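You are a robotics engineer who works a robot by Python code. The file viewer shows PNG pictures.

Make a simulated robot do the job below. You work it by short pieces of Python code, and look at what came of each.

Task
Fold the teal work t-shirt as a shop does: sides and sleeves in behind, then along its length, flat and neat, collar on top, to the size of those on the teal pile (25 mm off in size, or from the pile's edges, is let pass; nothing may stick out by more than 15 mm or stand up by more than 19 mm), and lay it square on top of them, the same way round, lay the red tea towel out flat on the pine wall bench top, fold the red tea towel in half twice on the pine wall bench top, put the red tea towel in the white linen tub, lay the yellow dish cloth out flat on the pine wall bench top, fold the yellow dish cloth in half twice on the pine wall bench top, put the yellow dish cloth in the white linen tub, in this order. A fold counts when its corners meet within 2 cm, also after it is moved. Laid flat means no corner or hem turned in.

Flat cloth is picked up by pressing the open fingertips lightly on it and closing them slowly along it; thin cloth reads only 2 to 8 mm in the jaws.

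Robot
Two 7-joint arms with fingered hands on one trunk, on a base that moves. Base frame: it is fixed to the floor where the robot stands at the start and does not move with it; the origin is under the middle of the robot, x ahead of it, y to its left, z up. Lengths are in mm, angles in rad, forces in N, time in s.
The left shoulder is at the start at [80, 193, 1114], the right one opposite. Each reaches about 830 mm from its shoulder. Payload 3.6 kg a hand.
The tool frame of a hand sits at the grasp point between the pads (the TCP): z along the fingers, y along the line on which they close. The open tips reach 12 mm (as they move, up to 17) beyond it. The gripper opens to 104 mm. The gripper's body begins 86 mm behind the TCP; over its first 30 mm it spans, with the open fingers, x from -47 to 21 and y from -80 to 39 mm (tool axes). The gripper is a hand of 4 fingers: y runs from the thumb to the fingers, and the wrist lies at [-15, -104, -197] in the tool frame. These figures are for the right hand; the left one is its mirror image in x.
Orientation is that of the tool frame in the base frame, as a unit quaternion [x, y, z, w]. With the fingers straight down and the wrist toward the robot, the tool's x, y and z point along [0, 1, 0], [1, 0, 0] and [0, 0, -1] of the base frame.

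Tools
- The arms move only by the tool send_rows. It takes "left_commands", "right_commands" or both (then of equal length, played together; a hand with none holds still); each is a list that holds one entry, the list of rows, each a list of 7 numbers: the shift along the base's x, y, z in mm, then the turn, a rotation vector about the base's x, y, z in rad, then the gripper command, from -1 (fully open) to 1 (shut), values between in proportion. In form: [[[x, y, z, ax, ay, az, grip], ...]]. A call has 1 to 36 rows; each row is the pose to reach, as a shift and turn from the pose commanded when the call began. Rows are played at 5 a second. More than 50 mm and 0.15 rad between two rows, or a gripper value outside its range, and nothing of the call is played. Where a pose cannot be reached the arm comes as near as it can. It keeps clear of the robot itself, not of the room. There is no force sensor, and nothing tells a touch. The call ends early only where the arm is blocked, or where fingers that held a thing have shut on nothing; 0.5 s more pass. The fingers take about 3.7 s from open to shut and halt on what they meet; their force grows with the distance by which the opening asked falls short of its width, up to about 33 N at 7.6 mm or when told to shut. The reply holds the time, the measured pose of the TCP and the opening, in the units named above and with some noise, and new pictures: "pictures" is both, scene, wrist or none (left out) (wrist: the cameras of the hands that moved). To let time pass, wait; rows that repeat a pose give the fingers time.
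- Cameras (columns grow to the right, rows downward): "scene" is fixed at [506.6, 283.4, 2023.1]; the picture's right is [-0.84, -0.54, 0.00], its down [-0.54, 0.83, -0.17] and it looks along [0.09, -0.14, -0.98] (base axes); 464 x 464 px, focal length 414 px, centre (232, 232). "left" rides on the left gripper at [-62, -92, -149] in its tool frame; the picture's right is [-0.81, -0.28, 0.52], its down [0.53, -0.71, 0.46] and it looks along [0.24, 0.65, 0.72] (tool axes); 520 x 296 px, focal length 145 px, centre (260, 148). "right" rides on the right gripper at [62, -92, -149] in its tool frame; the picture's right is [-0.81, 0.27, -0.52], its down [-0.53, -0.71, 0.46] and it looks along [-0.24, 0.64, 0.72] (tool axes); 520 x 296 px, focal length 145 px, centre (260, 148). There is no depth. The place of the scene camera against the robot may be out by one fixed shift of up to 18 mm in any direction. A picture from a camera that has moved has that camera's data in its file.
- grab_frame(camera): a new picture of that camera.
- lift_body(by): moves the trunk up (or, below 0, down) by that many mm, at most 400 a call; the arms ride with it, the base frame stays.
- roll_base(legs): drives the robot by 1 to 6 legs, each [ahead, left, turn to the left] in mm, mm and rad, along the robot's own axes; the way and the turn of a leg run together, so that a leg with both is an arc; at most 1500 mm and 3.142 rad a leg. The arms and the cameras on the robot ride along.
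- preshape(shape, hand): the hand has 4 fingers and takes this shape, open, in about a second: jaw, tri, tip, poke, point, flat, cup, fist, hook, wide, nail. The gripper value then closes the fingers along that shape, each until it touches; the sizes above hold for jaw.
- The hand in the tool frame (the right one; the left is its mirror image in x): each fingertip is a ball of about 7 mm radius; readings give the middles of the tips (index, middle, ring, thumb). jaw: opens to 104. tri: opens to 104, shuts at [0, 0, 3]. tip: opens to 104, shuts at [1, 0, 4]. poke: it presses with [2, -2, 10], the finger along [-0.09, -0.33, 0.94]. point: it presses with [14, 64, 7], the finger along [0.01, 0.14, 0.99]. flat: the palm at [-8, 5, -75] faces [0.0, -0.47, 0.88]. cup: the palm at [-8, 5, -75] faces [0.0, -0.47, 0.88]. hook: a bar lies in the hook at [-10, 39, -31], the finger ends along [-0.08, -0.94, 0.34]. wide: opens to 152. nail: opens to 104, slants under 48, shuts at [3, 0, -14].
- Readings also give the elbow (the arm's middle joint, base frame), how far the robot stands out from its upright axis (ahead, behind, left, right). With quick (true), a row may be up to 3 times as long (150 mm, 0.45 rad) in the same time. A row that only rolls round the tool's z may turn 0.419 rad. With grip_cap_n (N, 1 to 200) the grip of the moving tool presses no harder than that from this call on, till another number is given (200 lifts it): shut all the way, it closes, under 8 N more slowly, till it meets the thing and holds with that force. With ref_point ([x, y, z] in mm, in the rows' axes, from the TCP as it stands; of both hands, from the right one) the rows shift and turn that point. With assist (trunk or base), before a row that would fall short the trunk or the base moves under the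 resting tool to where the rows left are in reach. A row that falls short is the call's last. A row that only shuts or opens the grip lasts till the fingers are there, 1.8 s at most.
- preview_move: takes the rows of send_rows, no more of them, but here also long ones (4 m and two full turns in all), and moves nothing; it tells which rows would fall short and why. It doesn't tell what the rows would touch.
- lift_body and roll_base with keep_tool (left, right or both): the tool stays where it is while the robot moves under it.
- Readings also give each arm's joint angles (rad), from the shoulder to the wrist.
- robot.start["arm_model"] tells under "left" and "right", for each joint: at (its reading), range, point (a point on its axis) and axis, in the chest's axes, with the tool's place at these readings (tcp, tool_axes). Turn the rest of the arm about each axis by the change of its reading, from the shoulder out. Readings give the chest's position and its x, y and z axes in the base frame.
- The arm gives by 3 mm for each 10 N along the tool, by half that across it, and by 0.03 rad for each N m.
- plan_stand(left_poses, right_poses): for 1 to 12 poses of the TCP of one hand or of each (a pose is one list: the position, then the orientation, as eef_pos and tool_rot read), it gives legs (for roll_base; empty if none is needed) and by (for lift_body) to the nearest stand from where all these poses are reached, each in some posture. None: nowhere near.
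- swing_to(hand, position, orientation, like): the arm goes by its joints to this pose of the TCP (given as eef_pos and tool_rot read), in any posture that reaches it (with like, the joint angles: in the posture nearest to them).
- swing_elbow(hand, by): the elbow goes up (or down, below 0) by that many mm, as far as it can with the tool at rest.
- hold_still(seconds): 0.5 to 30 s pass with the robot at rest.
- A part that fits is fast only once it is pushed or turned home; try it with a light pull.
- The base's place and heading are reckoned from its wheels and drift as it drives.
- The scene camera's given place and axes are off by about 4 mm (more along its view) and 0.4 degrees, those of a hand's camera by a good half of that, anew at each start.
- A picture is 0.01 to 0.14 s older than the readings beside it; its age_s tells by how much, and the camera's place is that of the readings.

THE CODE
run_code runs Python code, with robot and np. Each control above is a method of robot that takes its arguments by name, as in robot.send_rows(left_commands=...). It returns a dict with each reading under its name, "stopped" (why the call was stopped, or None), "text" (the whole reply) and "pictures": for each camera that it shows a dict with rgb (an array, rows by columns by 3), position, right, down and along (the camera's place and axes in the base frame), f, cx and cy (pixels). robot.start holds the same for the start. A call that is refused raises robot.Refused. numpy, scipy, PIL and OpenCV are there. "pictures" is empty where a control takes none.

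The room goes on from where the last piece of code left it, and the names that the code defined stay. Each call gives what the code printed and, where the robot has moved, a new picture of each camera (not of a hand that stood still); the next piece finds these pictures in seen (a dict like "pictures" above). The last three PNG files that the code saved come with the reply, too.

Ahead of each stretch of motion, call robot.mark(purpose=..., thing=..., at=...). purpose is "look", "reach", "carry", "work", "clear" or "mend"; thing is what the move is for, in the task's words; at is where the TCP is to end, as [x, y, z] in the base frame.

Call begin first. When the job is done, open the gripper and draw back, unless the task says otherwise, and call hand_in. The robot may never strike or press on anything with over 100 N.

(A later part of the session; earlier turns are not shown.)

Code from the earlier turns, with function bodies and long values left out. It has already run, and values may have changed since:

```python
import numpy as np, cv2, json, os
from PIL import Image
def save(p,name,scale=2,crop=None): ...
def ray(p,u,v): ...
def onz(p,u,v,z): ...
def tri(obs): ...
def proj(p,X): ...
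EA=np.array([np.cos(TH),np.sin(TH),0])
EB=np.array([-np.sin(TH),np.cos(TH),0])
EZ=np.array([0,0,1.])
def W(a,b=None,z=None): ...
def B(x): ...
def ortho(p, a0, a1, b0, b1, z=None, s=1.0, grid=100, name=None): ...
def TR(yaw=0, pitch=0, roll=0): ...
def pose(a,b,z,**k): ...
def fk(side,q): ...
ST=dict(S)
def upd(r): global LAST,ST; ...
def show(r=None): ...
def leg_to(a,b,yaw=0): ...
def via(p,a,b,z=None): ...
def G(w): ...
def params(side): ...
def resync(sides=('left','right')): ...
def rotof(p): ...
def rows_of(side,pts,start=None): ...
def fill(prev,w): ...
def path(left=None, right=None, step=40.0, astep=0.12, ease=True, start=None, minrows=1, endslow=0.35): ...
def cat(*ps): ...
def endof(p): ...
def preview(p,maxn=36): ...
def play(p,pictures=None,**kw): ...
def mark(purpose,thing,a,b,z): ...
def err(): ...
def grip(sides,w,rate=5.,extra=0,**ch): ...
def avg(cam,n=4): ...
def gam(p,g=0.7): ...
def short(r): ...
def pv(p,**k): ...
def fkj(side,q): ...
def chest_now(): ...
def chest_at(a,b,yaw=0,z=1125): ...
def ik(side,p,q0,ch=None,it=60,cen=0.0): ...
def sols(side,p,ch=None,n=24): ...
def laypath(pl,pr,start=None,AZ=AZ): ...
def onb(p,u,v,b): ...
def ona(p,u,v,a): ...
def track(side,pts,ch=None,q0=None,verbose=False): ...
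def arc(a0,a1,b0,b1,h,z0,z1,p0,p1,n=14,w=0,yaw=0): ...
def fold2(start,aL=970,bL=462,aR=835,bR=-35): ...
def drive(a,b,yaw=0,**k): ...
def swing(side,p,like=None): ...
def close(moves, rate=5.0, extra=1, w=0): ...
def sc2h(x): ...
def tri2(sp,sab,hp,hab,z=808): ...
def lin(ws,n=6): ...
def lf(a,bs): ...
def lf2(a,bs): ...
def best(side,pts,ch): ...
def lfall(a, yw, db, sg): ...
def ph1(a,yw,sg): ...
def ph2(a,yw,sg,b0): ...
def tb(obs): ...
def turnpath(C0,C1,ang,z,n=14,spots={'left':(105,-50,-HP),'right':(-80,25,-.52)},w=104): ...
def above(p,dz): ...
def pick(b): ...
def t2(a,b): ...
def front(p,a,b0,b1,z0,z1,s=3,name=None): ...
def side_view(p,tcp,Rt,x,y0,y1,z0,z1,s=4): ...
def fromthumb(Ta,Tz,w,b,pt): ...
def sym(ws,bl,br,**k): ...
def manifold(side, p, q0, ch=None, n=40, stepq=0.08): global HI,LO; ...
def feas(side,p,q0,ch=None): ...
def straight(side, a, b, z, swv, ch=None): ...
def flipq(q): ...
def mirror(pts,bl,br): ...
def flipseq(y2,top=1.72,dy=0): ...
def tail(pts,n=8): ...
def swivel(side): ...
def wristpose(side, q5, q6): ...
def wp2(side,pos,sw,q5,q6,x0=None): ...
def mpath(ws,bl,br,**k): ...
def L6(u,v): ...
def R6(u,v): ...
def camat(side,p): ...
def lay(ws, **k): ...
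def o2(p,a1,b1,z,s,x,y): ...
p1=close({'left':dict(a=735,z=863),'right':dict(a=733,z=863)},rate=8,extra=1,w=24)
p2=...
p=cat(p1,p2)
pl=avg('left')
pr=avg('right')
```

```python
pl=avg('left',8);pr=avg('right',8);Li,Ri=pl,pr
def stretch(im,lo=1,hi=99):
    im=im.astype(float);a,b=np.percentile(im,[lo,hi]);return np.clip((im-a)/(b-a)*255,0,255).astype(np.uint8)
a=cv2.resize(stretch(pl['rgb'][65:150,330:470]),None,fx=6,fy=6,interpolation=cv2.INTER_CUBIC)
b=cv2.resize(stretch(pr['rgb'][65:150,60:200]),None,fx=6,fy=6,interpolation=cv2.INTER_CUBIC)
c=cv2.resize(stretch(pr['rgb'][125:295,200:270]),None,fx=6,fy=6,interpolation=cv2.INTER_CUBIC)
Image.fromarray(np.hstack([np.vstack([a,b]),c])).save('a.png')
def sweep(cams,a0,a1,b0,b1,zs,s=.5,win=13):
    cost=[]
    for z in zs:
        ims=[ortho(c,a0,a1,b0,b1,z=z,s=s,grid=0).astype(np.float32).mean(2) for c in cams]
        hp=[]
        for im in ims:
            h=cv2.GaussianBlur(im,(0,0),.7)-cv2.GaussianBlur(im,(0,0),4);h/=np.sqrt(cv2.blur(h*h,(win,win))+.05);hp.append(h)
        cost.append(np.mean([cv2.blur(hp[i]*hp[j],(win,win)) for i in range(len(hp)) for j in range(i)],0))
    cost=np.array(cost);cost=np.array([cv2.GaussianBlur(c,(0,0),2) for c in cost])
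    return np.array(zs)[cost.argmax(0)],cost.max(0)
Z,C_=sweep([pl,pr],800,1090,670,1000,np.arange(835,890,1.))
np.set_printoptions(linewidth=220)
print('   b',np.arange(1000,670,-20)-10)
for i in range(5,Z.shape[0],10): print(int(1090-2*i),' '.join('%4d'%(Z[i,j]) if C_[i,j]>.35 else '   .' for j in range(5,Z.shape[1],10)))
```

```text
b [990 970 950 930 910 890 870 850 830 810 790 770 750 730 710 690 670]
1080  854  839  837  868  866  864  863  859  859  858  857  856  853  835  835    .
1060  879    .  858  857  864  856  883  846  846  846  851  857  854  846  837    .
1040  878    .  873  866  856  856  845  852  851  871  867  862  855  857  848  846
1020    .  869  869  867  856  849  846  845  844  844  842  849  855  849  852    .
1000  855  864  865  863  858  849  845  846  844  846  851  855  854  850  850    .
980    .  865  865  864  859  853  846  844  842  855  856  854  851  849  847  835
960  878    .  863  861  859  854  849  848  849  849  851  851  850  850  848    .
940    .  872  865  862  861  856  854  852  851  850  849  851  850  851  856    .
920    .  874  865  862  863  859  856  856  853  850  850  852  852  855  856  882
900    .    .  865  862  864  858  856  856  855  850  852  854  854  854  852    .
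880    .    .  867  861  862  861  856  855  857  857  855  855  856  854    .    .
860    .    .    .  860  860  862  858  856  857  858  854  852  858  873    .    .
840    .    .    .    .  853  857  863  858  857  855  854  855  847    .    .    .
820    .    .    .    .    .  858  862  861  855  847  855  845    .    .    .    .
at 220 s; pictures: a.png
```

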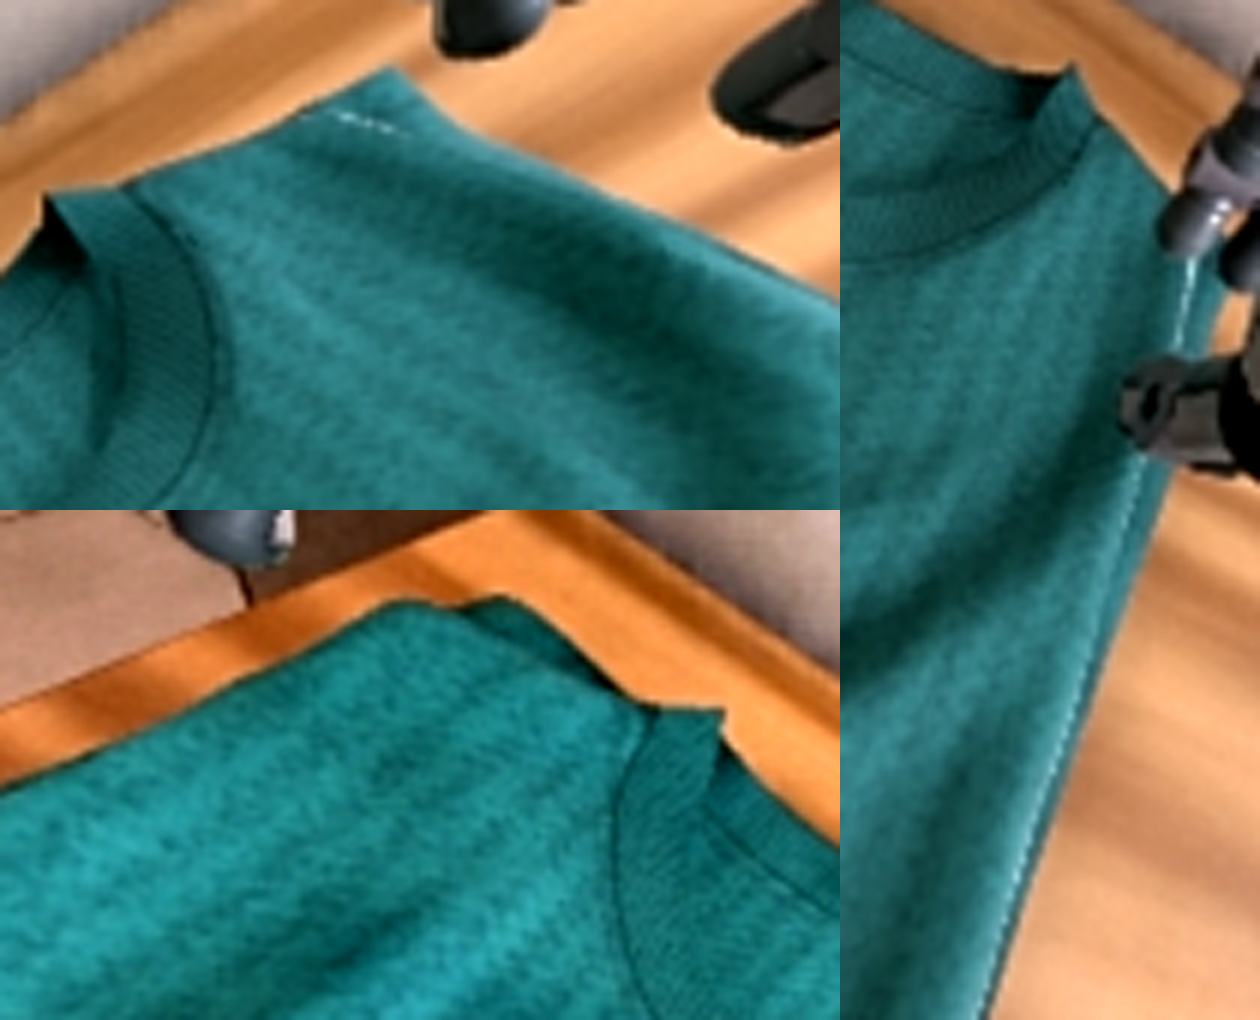

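```python
mark('work','teal work t-shirt',1016,931,858)
p=path(left=[dict(a=990,b=937,z=895),dict(a=997,z=870),dict(a=998,z=858.5)],right=[dict(a=987,b=735,z=895),dict(a=994,z=870),dict(a=995,z=857.5)],step=24)
print(pv(p));r=play(p);err()
p=path(left=[dict(a=1017,b=930,z=858.5)],right=[dict(a=1003,b=728,z=857.5)],step=7)
r=play(p);err()
p=path(left=[dict(z=885),dict(a=960,b=940,z=945)],right=[dict(z=885),dict(a=955,b=735,z=945)],step=30)
r=play(p);show()
pl=avg('left',8);pr=avg('right',8);Lj,Rj=pl,pr
Image.fromarray(np.hstack([ortho(gam(c),780,1150,660,1040,z=855,s=2,grid=50) for c in(pl,pr)])).save('pile.png')
def hmap(cams,a0,a1,b0,b1,zs):
    Z,C_=sweep(cams,a0,a1,b0,b1,zs)
    print('   b',' '.join('%4d'%(b1-2*j) for j in range(5,Z.shape[1],10)))
    for i in range(5,Z.shape[0],10): print('%4d'%int(a1-2*i),' '.join('%4d'%(Z[i,j]) if C_[i,j]>.35 else '   .' for j in range(5,Z.shape[1],10)))
hmap([pl,pr],800,1090,670,1000,np.arange(835,890,1.))
```

```text
7 rows: every row is in reach
left cmd [998.  937.  858.5] [-0.03, 0.01, 0.0] err [-0.  -0.2  2.2] [-0.002, 0.005, -0.003] w 24.7 tips [[-6.5, 18.9, 3.8], [11.2, 18.8, 4.2], [27.9, 19.2, 0.0], [0.5, -19.7, 2.7]]
right cmd [995.  735.  857.5] [-0.03, 0.01, 0.0] err [-0.   0.5  1.8] [0.0, 0.001, -0.001] w 24.7 tips [[5.4, 19.0, 3.8], [-11.0, 19.0, 3.1], [-28.5, 20.0, -0.2], [0.3, -19.3, 3.6]]
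left cmd [1017.   930.   858.5] [-0.03, 0.01, 0.0] err [-0.7 -0.1  1.2] [-0.002, 0.003, 0.001] w 26.0 tips [[-6.4, 17.5, 3.5], [11.2, 18.8, 4.2], [27.9, 19.2, 0.0], [-0.4, -19.9, 3.1]]
right cmd [1003.   728.   857.5] [-0.03, 0.01, 0.0] err [-0.8  1.1  1.6] [0.003, -0.0, 0.001] w 24.7 tips [[5.4, 19.0, 3.8], [-11.0, 19.6, 3.2], [-28.5, 20.0, -0.2], [0.3, -19.3, 3.6]]
left abz [959.9 938.4 946.1] w 24.4 y [1.0, -0.03, 0.02] z [0.02, -0.0, -1.0] q [2.24, 0.46, -1.78, 1.32, 1.18, -1.04, 1.01] elb [ 643.9 1155.1 1170. ]
right abz [955.  735.2 945. ] w 23.7 y [1.0, -0.03, 0.02] z [0.02, 0.0, -1.0] q [2.26, 0.48, -1.82, 1.32, 1.2, -1.02, 1.02] elb [ 626.3  538.7 1174. ]
base ab [270.9 858.5] head -0.026 chest [ 328.5  856.8 1146.3] travel [-368.0, 168.0] t 225.4 stopped None
   b  990  970  950  930  910  890  870  850  830  810  790  770  750  730  710  690
1080  860    .  871  870  867  866  865  877  859  858  881  879  869  835  835    .
1060  875    .  889  857  862  855  849  846  883  889  847  859  855  847    .    .
1040  875  853  853  879  878    .  845  852  852  872  842  838  852  861    .  847
1020    .  858  858  857  854  849  845  845  844  843  847  848  852  849  847  850
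1000    .  860  862  859  857  853  845  845  844  844  854  854  853  851  851  860
 980    .    .  868  858  858  854  849  844  847  848  856  855  852  850  849    .
 960    .    .  864  859  860  855  851  849  850  850  851  852  850  849  850  856
 940    .  873  866  862  861  857  855  854  851  850  850  851  852  850  864  864
 920    .    .  865  862  862  858  857  857  853  850  850  851  853  851  858  889
 900    .  872  867  863  863  860  858  856  854  850  852  852  852  850    .    .
 880    .    .    .  863  863  862  856  857  858  859  855  853  852  850    .    .
 860    .    .    .    .    .  861  860  856  858  859  857  854  852  849  836    .
 840    .    .    .    .    .  858  863  861  859  860  856    .    .    .    .    .
 820    .    .    .    .  837  861    .  861  848  835  851    .    .    .    .    .
at 225 s; pictures: scene, right, left, pile.png
```

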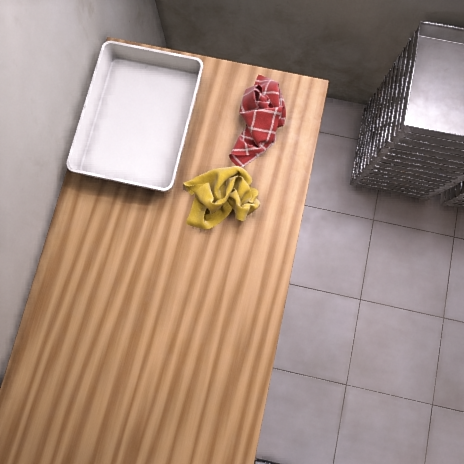

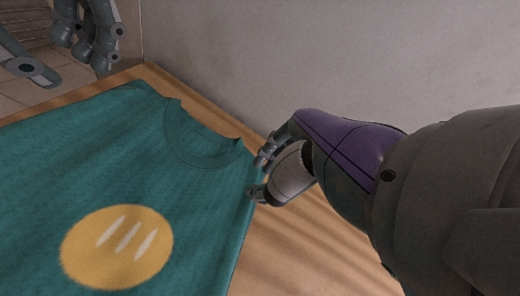

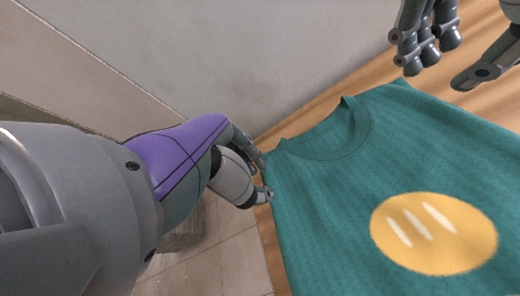

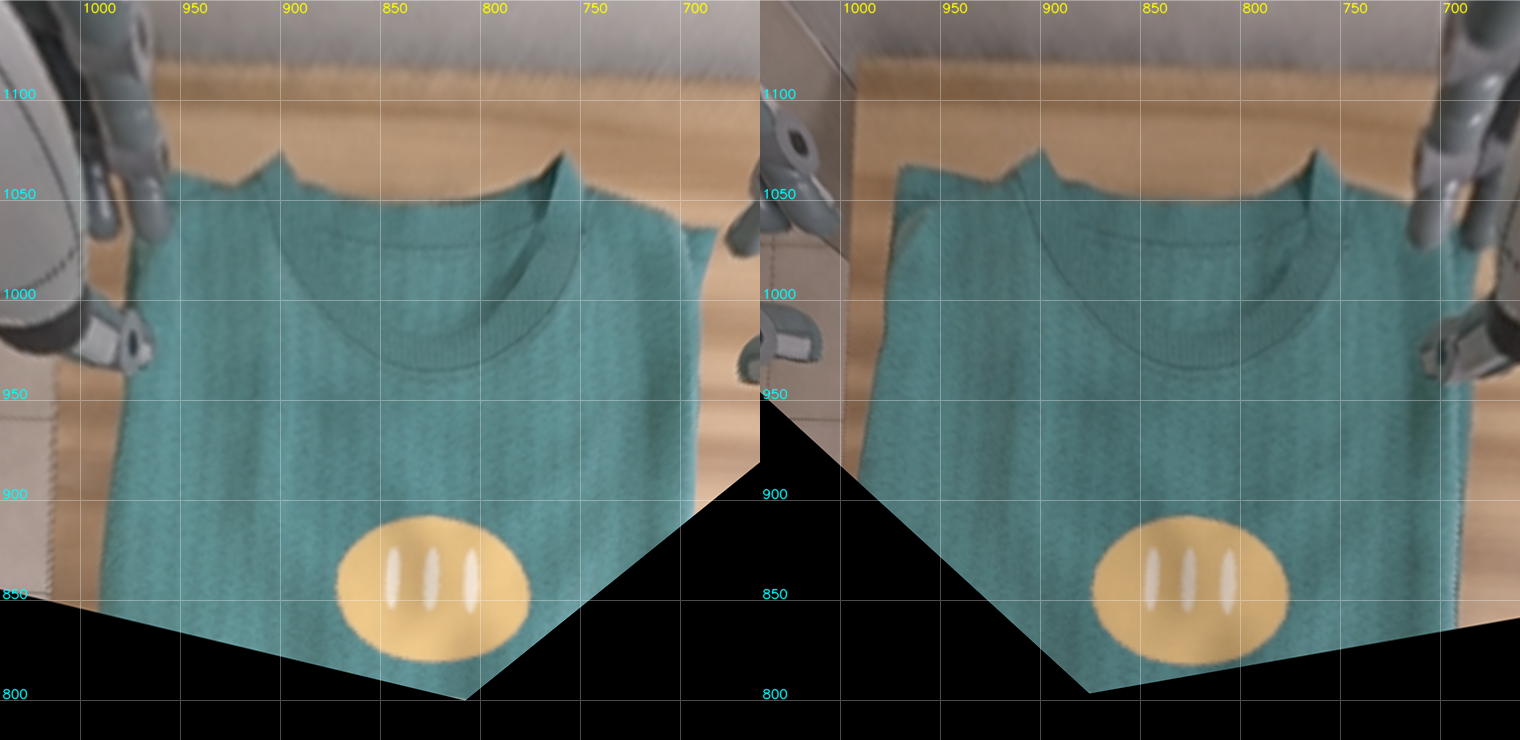

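```python
mark('reach','teal work t-shirt',790,960,945)
p=path(left=[dict(a=785,b=960,z=945,w=70)],right=[dict(a=780,b=715,z=945,w=70)],step=36)
print(pv(p));r=play(p);show()
pl=avg('left',8);pr=avg('right',8);Lk,Rk=pl,pr;save(gam(pl),'l.png',2);save(gam(pr),'r.png',2)
Image.fromarray(np.hstack([ortho(gam(c),680,1120,660,1040,z=855,s=2,grid=50) for c in(pl,pr)])).save('pile.png')
hmap([pl,pr],700,950,670,1000,np.arange(830,890,1.));print(B(pl['position']),B(pr['position']))
```

```text
7 rows: every row is in reach
left abz [784.2 959.1 945.8] w 70.2 y [1.0, -0.03, 0.02] z [0.02, 0.01, -1.0] q [2.34, 0.8, -1.83, 2.16, 1.0, -1.3, 1.47] elb [ 587.  1248.2 1185. ]
right abz [780.3 715.1 945. ] w 69.9 y [1.0, -0.03, 0.02] z [0.02, 0.0, -1.0] q [2.38, 0.85, -1.87, 2.17, 1.0, -1.25, 1.46] elb [ 556.7  442.  1189. ]
base ab [270.9 858.5] head -0.026 chest [ 328.7  856.8 1145.6] travel [-368.0, 168.0] t 227.3 stopped None
   b  990  970  950  930  910  890  870  850  830  810  790  770  750  730  710  690
 940  830  834  862  858  858  854  853  853  868  871  850  852  853  853  862  862
 920  830  836  862  859  860  856  856  857  852  830  852  853  854  854  864    .
 900  837  838  864  859  862  858  856  856  853  846  847  854  853  853  864    .
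 880  840  842  865  861  861  859  856  859  858  857  853  852  855  855  857  855
 860  867  870  867  862  859  858  858  856  857  859  857  856  855  853  859  858
 840  868  872  869  864  859  858  859  855  889  889  861  859  854  852  858  856
 820  867  871  871  866  883  830  830  856  854  861  865    .  853  853  858  859
 800  866  870  871  866  857  855  855  855  854  856  858  854  853  854  860  863
 780  868  870  870  868    .  856  882  881  889  887  859  857  856  857  858  853
 760    .    .  869  864  861  858  830  830  854  830  830  832  861  860  832    .
 740    .    .  830  833  831  830  830  830  830  859  861  860  860  859    .    .
 720    .  830  831  840  851  833  830  830  834  830  830  833  830  830    .    .
[ 687.1  899.3 1092.5] [ 687.   778.2 1092.5]
at 227 s; pictures: scene, right, left, l.png, r.png, pile.png
```

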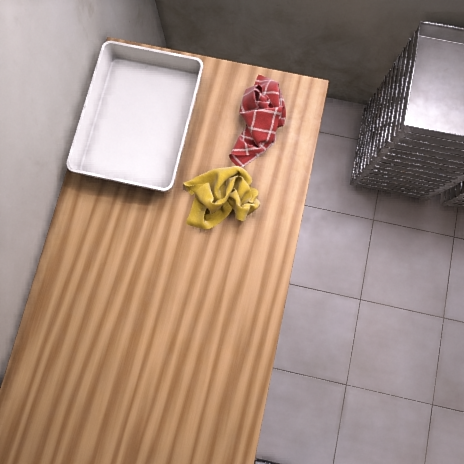

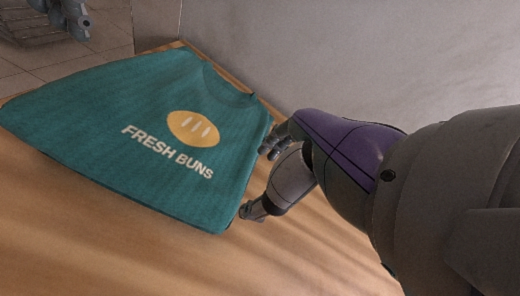

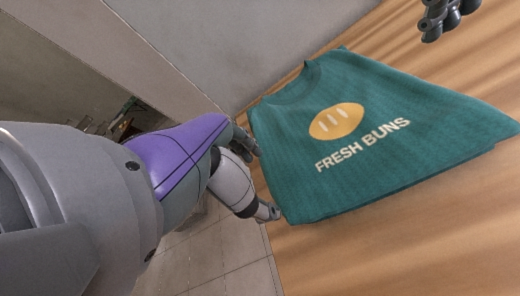

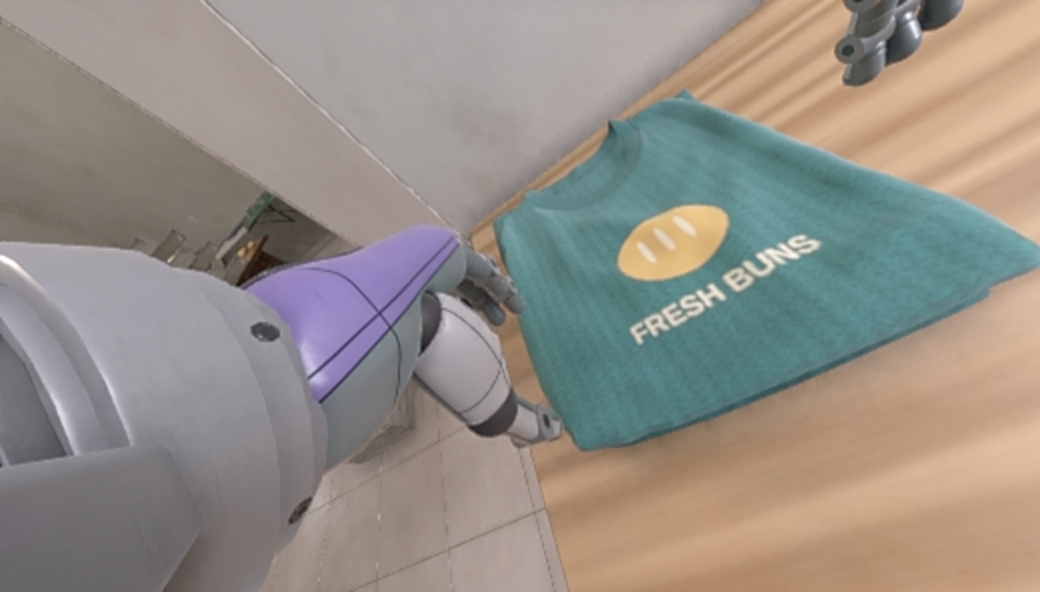

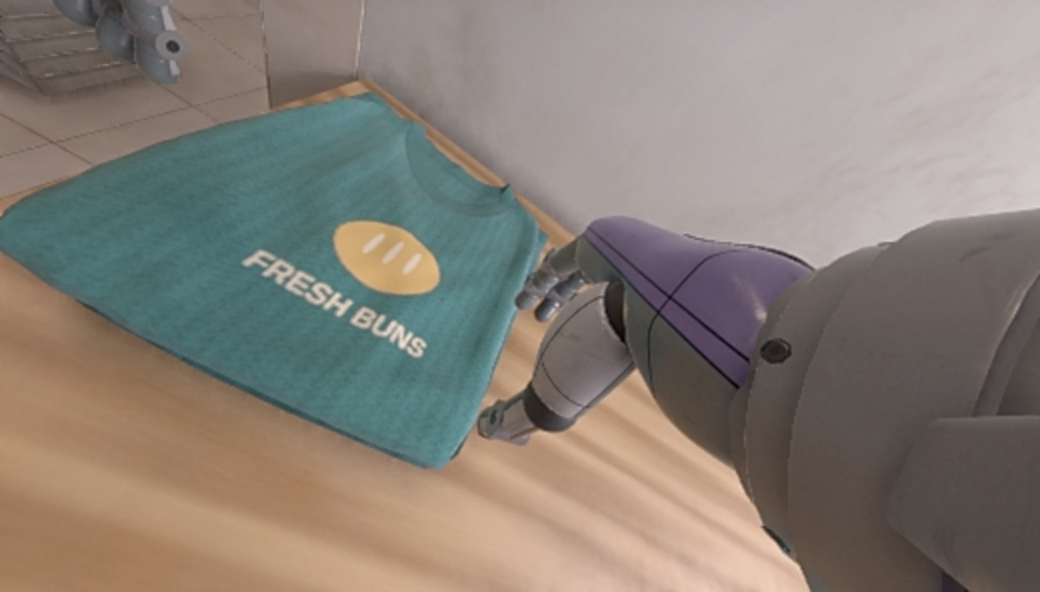

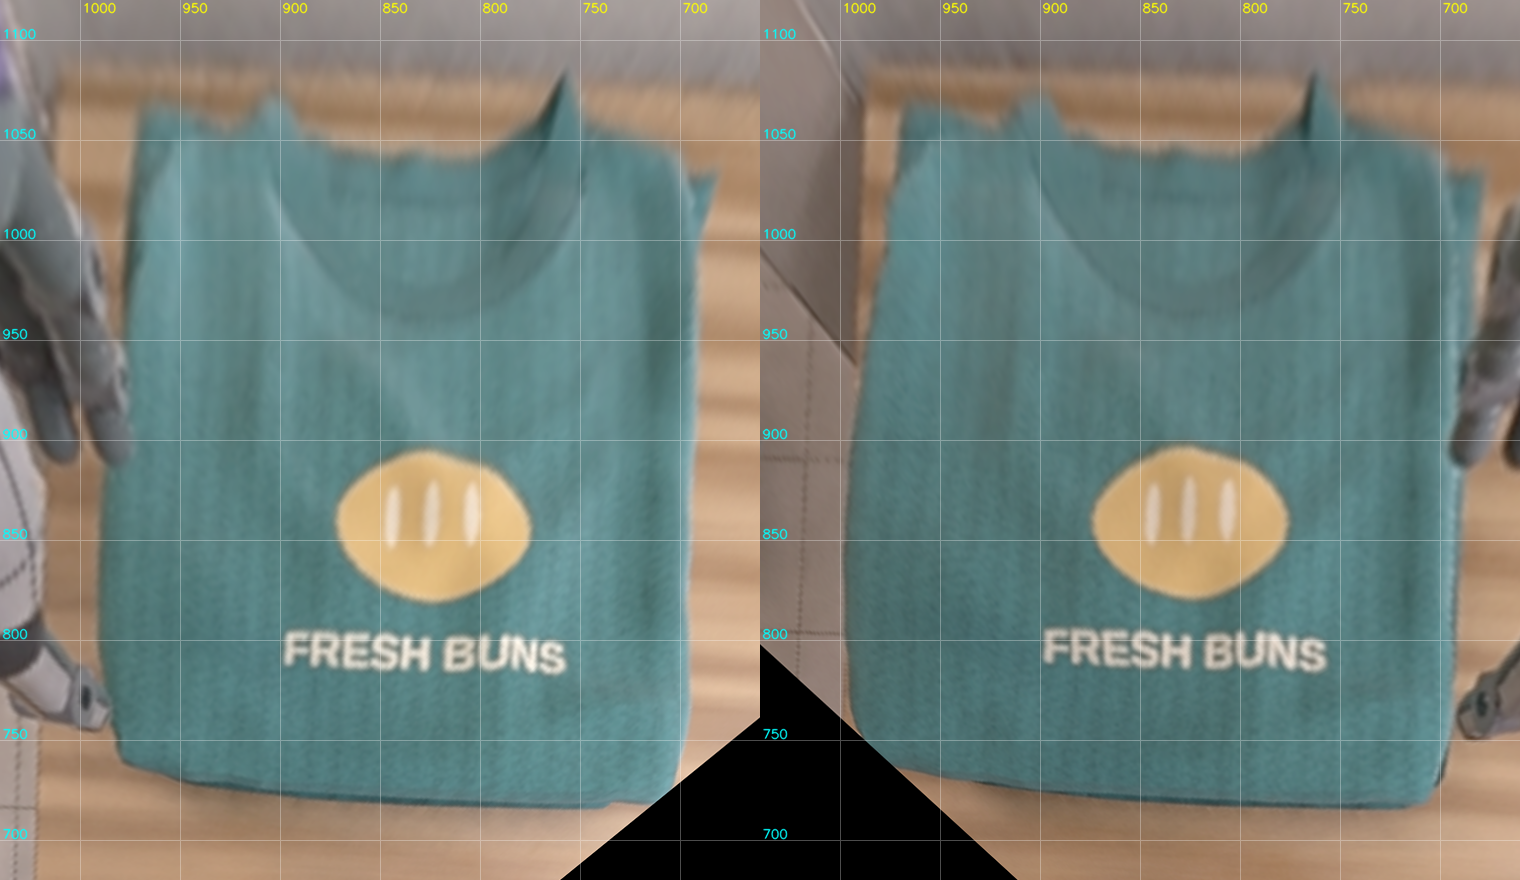

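```python
mark('work','teal work t-shirt',835,977,862)
p1=path(left=[dict(a=825,b=1002,z=905,yaw=.03),dict(a=835,b=1007,z=863,yaw=.045)],right=[dict(a=935,b=666,z=905,yaw=-.045,w=104),dict(a=963,b=661,z=851,yaw=-.05)],step=34)
p2=path(left=[dict(b=977,z=862)],right=[dict(b=684,z=850)],start=endof(p1),step=8)
p=cat(p1,p2);print(pv(p));r=play(p);err()
pl=avg('left',4);pr=avg('right',4);save(gam(pl),'l.png',2);save(gam(pr),'r.png',2)
Image.fromarray(np.hstack([ortho(gam(c),700,1120,660,1040,z=855,s=2,grid=50) for c in(pl,pr)])).save('pile.png')
```

```text
15 rows: every row is in reach
left cmd [835. 977. 862.] [0.04, 0.01, 0.0] err [-0.1 -1.2  0.6] [-0.002, -0.001, 0.005] w 70.7 tips [[-6.3, 41.9, 3.7], [11.1, 42.1, 4.0], [27.9, 43.3, 0.2], [0.2, -42.9, 3.0]]
right cmd [963. 684. 850.] [-0.05, 0.01, 0.0] err [-0.   0.3  0.2] [-0.004, -0.0, 0.001] w 99.8 tips [[5.3, 58.5, 2.9], [-10.9, 58.8, 4.0], [-26.4, 59.9, -0.2], [0.1, -59.8, 1.5]]
at 231 s; pictures: scene, right, left, l.png, r.png, pile.png
```

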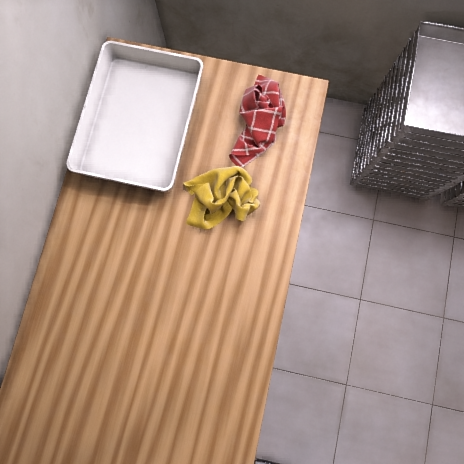

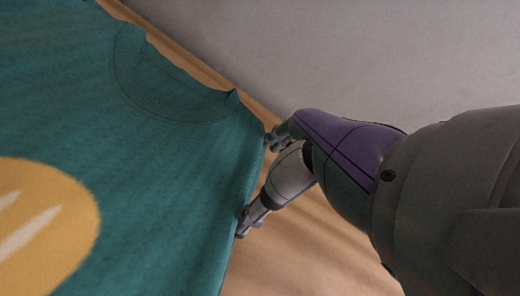

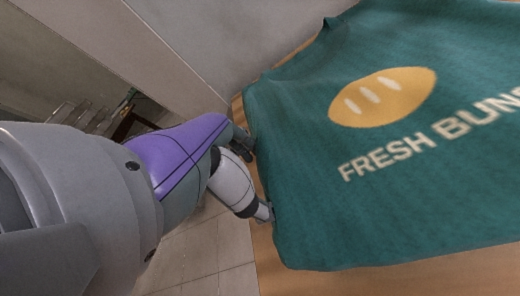

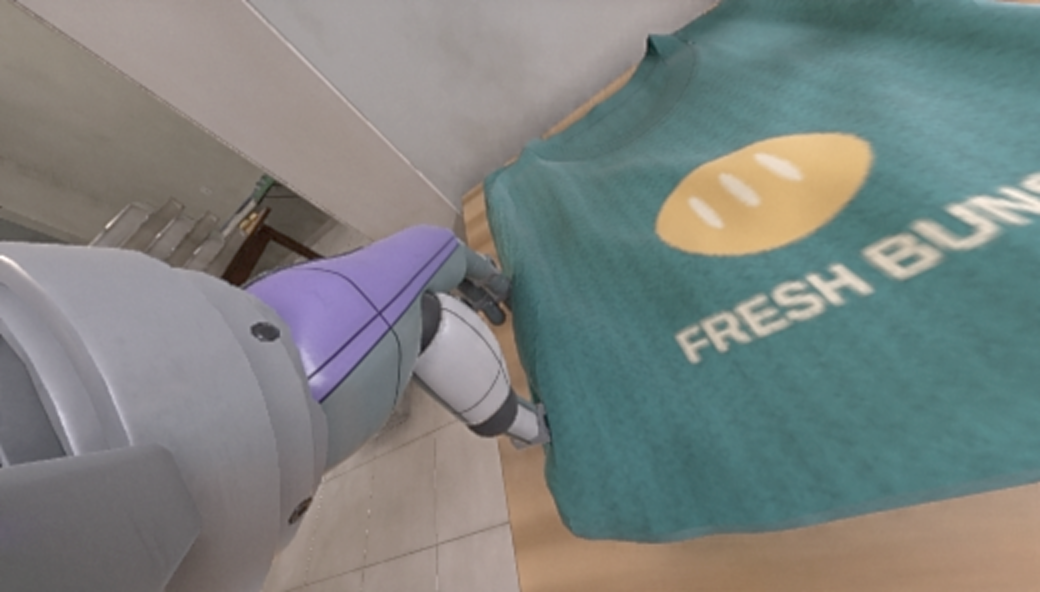

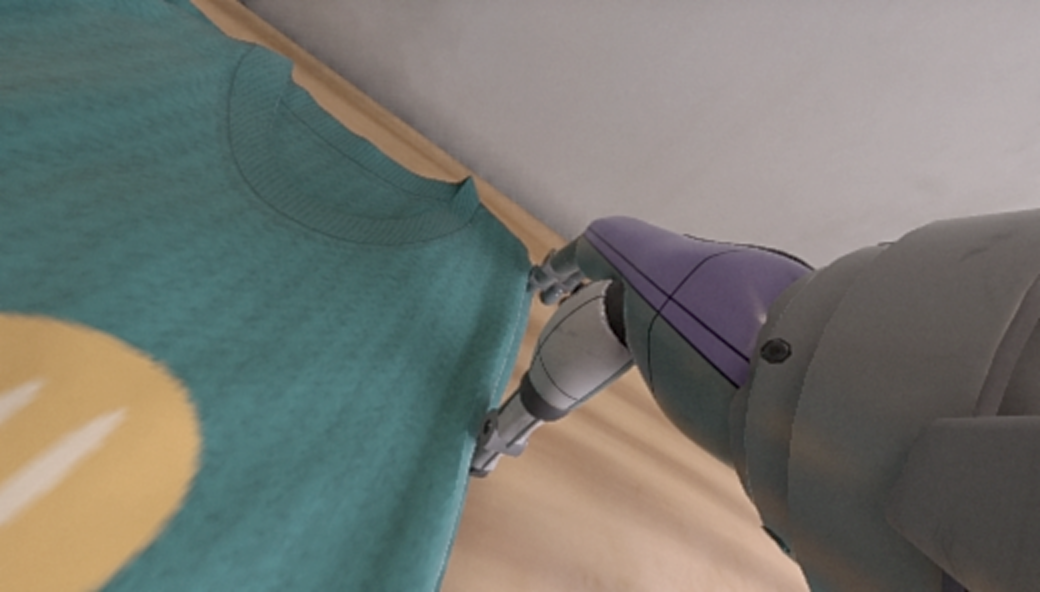

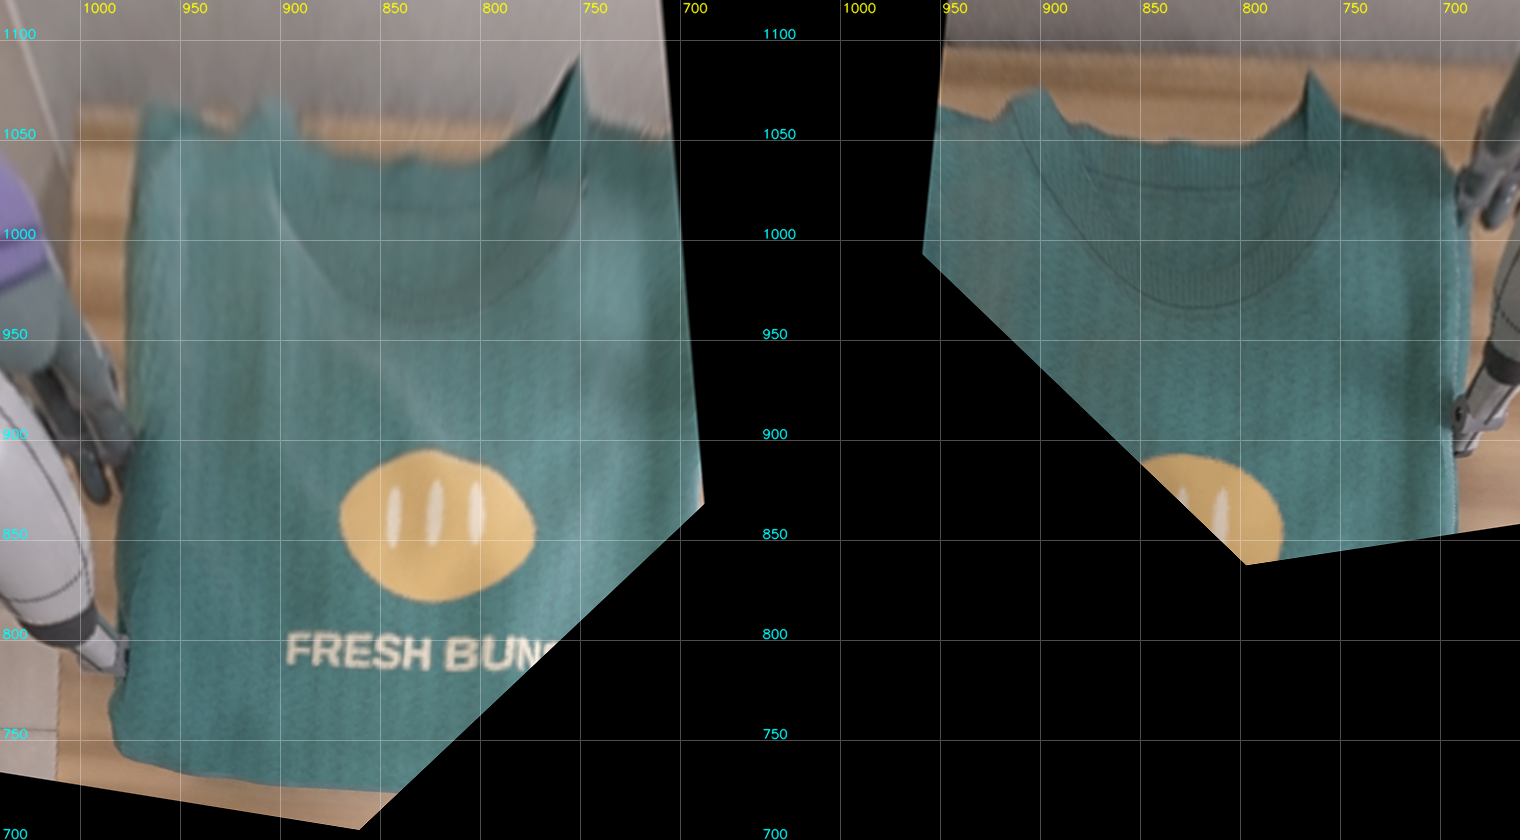

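```python
mark('clear','teal work t-shirt',785,960,945)
p=path(left=[dict(b=992,z=868),dict(a=820,b=990,z=910),dict(a=785,b=960,z=945,yaw=-.03)],right=[dict(b=672,z=858),dict(a=930,b=676,z=910),dict(a=780,b=715,z=945,yaw=-.03,w=70)],step=36)
r=play(p);show()
pl=avg('left',8);pr=avg('right',8);Ll,Rl=pl,pr
Image.fromarray(np.hstack([ortho(gam(c),680,1120,660,1040,z=855,s=2,grid=50) for c in(pl,pr)])).save('pile.png')
hmap([pl,pr],700,1070,670,1000,np.arange(840,890,1.));print(B(pl['position']),B(pr['position']))
```

```text
left abz [785.  959.1 945.9] w 70.7 y [1.0, -0.03, 0.01] z [0.01, 0.01, -1.0] q [2.35, 0.8, -1.82, 2.15, 1.01, -1.3, 1.47] elb [ 587.9 1247.8 1184. ]
right abz [779.9 714.9 945. ] w 69.4 y [1.0, -0.03, 0.02] z [0.02, -0.0, -1.0] q [2.4, 0.85, -1.89, 2.17, 1.0, -1.25, 1.46] elb [ 555.8  442.4 1191. ]
base ab [270.9 858.5] head -0.026 chest [ 329.   856.7 1143.9] travel [-368.0, 168.0] t 233.0 stopped None
   b  990  970  950  930  910  890  870  850  830  810  790  770  750  730  710  690
1060    .  852  870  869  857  861  853  852  851  851  848  858  855  852  863  862
1040  850  856  858  880  883  884  878  864  863  862  855  862  855  876  875  874
1020    .  859  858  889  852  847  889  882  882  843  844  849  854  889  856  886
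1000    .  858  859  856  854  850  843  889  844  844  848  853  854  852  857  889
 980    .    .  861  856  856  852  846  846  847  849  853  855  853  852  858  859
 960  850  889  863  858  857  853  849  848  851  849  850  852  852  852  860  858
 940  848    .  862  858  858  854  853  852  871  870  850  852  853  851  861  861
 920    .  840  864  859  860  856  856  856  889  850  852  852  853  854  864    .
 900  840  840  864  859  861  858  856  855  853  847  847  853  852  852  863    .
 880  843  842  866  860  861  861  856  857  858  858  854  852  854  855  857  854
 860  846  872  868  861  859  860  858  855  857  859  858  856  855  853  859  858
 840  870  874  872  864  858  859  859  855  889  889  861  859  854  851  857  856
 820  872  874  872  866  859  856  859  856  854  860  863    .  854  852  858  858
 800  874  876  872  867  857  855  854  855  854  856  858  854  853  853  860  862
 780  873  876  873  868    .  856  883  881  889  886  884  856  856  856  858    .
 760    .    .  840  865  862  857  854  853  854  857  859  860  861  861  859    .
 740    .  879  840  840  861  859  857  856  857  859  861  860  859  859    .    .
 720    .    .  841  843  852  848  840  844  840  858  840  840  840    .    .    .
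[ 688.5  899.1 1092.9] [ 686.5  778.2 1092.3]
at 233 s; pictures: scene, right, left, pile.png
```

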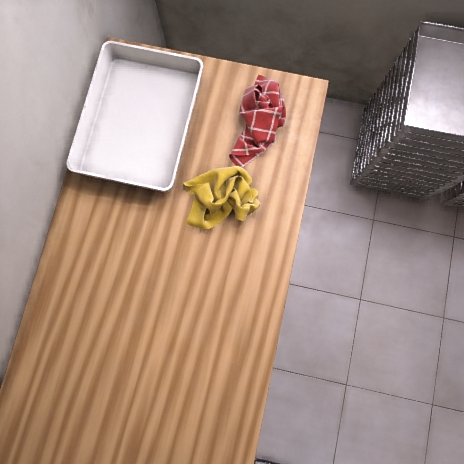

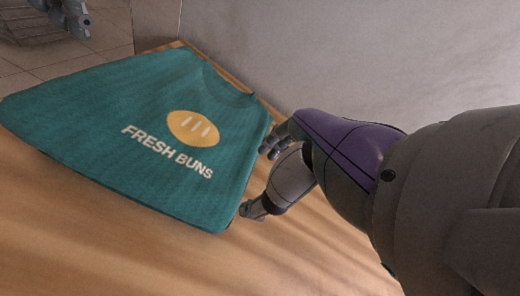

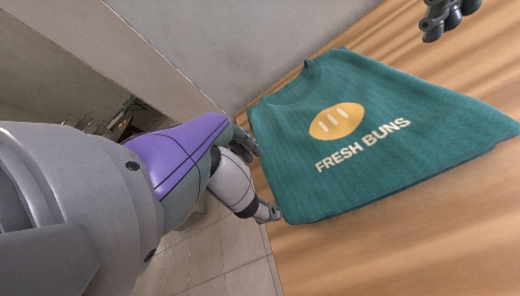

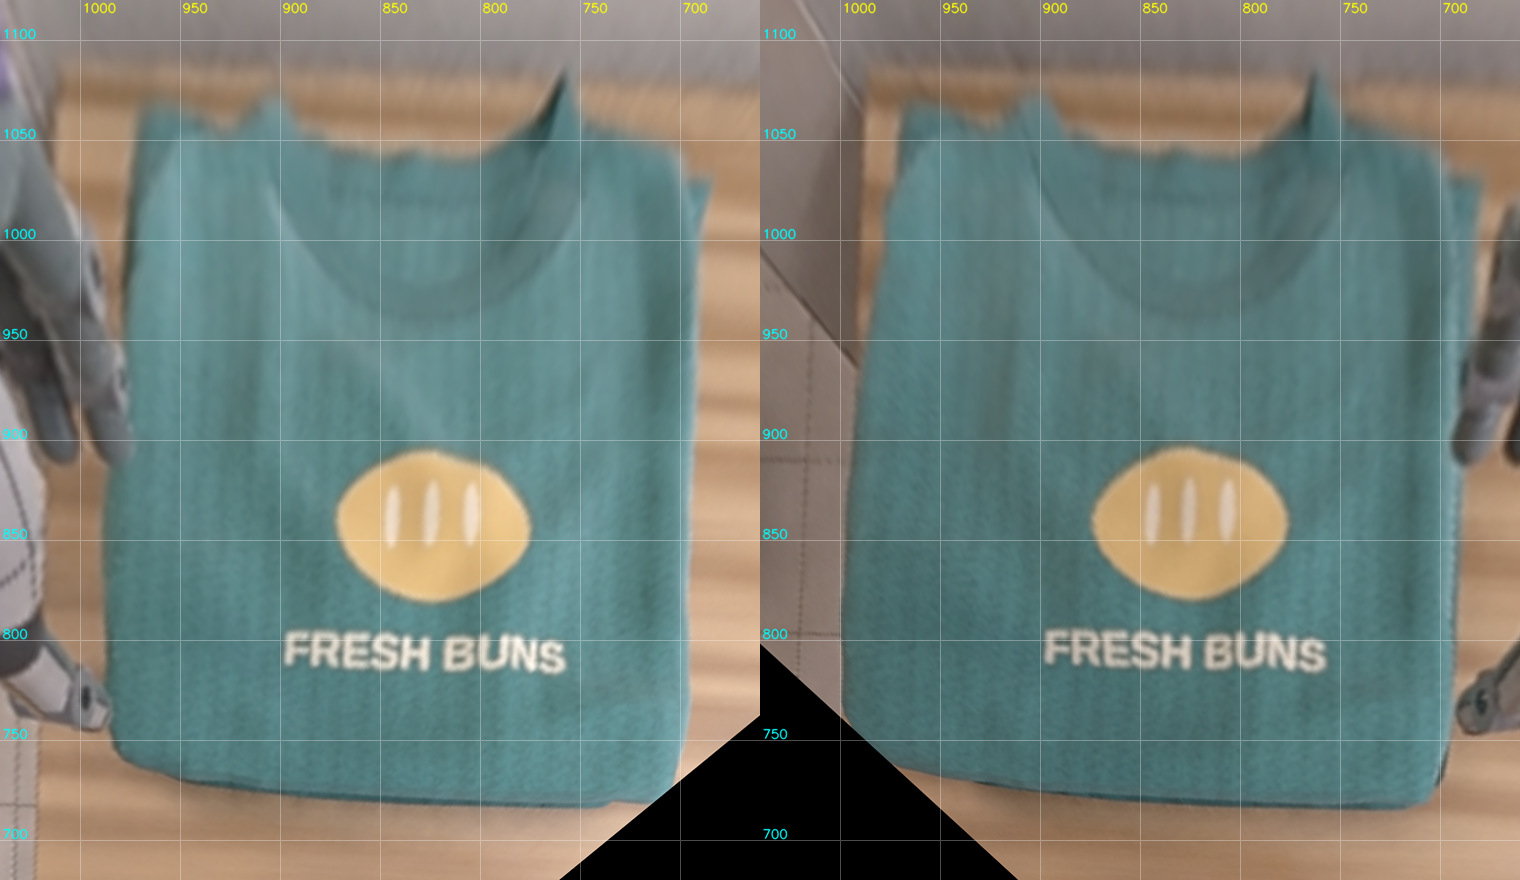

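```python
for yw,pt in [(-1.3,.3),(-1.4,.5),(-1.57,.3),(-1.57,.6),(-1.2,.6)]:
    p=path(left=[dict(a=830,b=1010,z=905,yaw=yw,pitch=pt,w=50)],step=30)
    print(yw,pt,pv(p),track('left',p['left'],q0=ST['left_joint angles']))
```

```text
-1.3 0.3 13 rows: every row is in reach (0.0, (0.35, 1, 4), [1.85, 0.83, -1.26, 2.16, 0.86, -1.52, 1.19], [1.35, 0.82, -0.63, 1.54, 1.76, -1.23, -0.89])
-1.4 0.5 14 rows: every row is in reach (0.0, (0.33, 2, 4), [1.85, 0.83, -1.26, 2.17, 0.85, -1.52, 1.19], [1.23, 0.7, -0.41, 1.4, 1.87, -1.35, -1.13])
-1.57 0.3 15 rows: every row is in reach (0.0, (0.35, 0, 4), [1.85, 0.83, -1.26, 2.16, 0.87, -1.52, 1.19], [1.46, 0.71, -0.66, 1.3, 1.86, -1.48, -1.17])
-1.57 0.6 16 rows: every row is in reach (0.0, (0.32, 2, 4), [1.85, 0.83, -1.26, 2.17, 0.85, -1.52, 1.19], [1.31, 0.6, -0.37, 1.16, 1.94, -1.57, -1.33])
-1.2 0.6 13 rows: every row is in reach (0.0, (0.31, 2, 4), [1.84, 0.83, -1.26, 2.17, 0.84, -1.52, 1.2], [1.04, 0.73, -0.28, 1.58, 1.84, -1.13, -1.03])
at 233 s; pictures: scene
```

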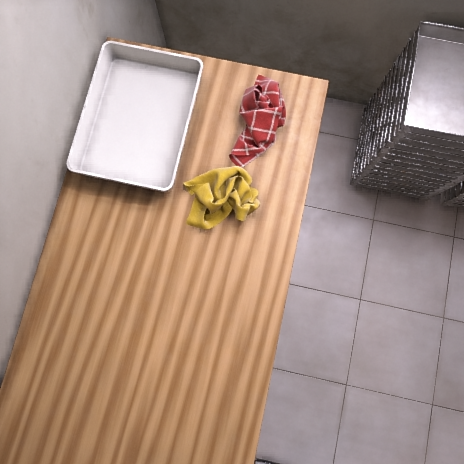

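```python
mark('reach','teal work t-shirt',835,1030,890)
p=path(left=[dict(a=815,b=1010,z=935,yaw=-.8,pitch=.2,w=50),dict(a=835,b=1030,z=890,yaw=-1.57,pitch=.6)],step=30,astep=.14)
print(pv(p));r=play(p);show()
pl=avg('left',8);Lm=pl;save(gam(pl,.6),'l.png',3)
def side_view(p,b,a0,a1,z0,z1,s=4,name=None):
    zz=z1-(np.arange(int((z1-z0)*s))+.5)/s;aa=a1-(np.arange(int((a1-a0)*s))+.5)/s
    Aa,Zz=np.meshgrid(aa,zz);X=Aa[...,None]*EA+b*EB+Zz[...,None]*EZ
    uv=proj(p,X)-.5;im=cv2.remap(np.ascontiguousarray(p['rgb']),uv[...,0].astype(np.float32),uv[...,1].astype(np.float32),cv2.INTER_CUBIC);ov=im.copy()
    for z in range(int(np.ceil(z0/20))*20,z1,20): cv2.line(ov,(0,int((z1-z)*s)),(im.shape[1],int((z1-z)*s)),(255,255,255),1)
    for a in range(int(np.ceil(a0/50))*50,a1,50): cv2.line(ov,(int((a1-a)*s),0),(int((a1-a)*s),im.shape[0]),(255,255,255),1)
    im=cv2.addWeighted(ov,.2,im,.8,0)
    for z in range(int(np.ceil(z0/20))*20,z1,20): cv2.putText(im,str(z),(2,int((z1-z)*s)-2),0,.42,(0,255,255),1,cv2.LINE_AA)
    for a in range(int(np.ceil(a0/50))*50,a1,50): cv2.putText(im,str(a),(int((a1-a)*s)+2,12),0,.42,(255,255,0),1,cv2.LINE_AA)
    if name:Image.fromarray(im).save(name)
    return im
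side_view(gam(pl,.55),978,700,1090,780,930,name='a.png');print(B(pl['position']))
```

```text
14 rows: every row is in reach
left abz [ 834.9 1029.2  890.3] w 49.9 y [-0.0, -0.82, 0.57] z [0.01, -0.57, -0.82] q [1.66, 0.84, -1.25, 1.06, 2.61, -1.32, -1.66] elb [ 565.3 1258.5 1046. ]
right abz [780.3 714.7 944.9] w 71.0 y [1.0, -0.03, 0.02] z [0.02, -0.0, -1.0] q [2.4, 0.85, -1.89, 2.17, 1.0, -1.25, 1.46] elb [ 555.8  442.4 1192. ]
base ab [270.9 858.5] head -0.026 chest [ 329.   856.7 1145.1] travel [-368.0, 168.0] t 236.2 stopped None
[ 771.6 1189.   959.6]
at 236 s; pictures: scene, left, l.png, a.png
```

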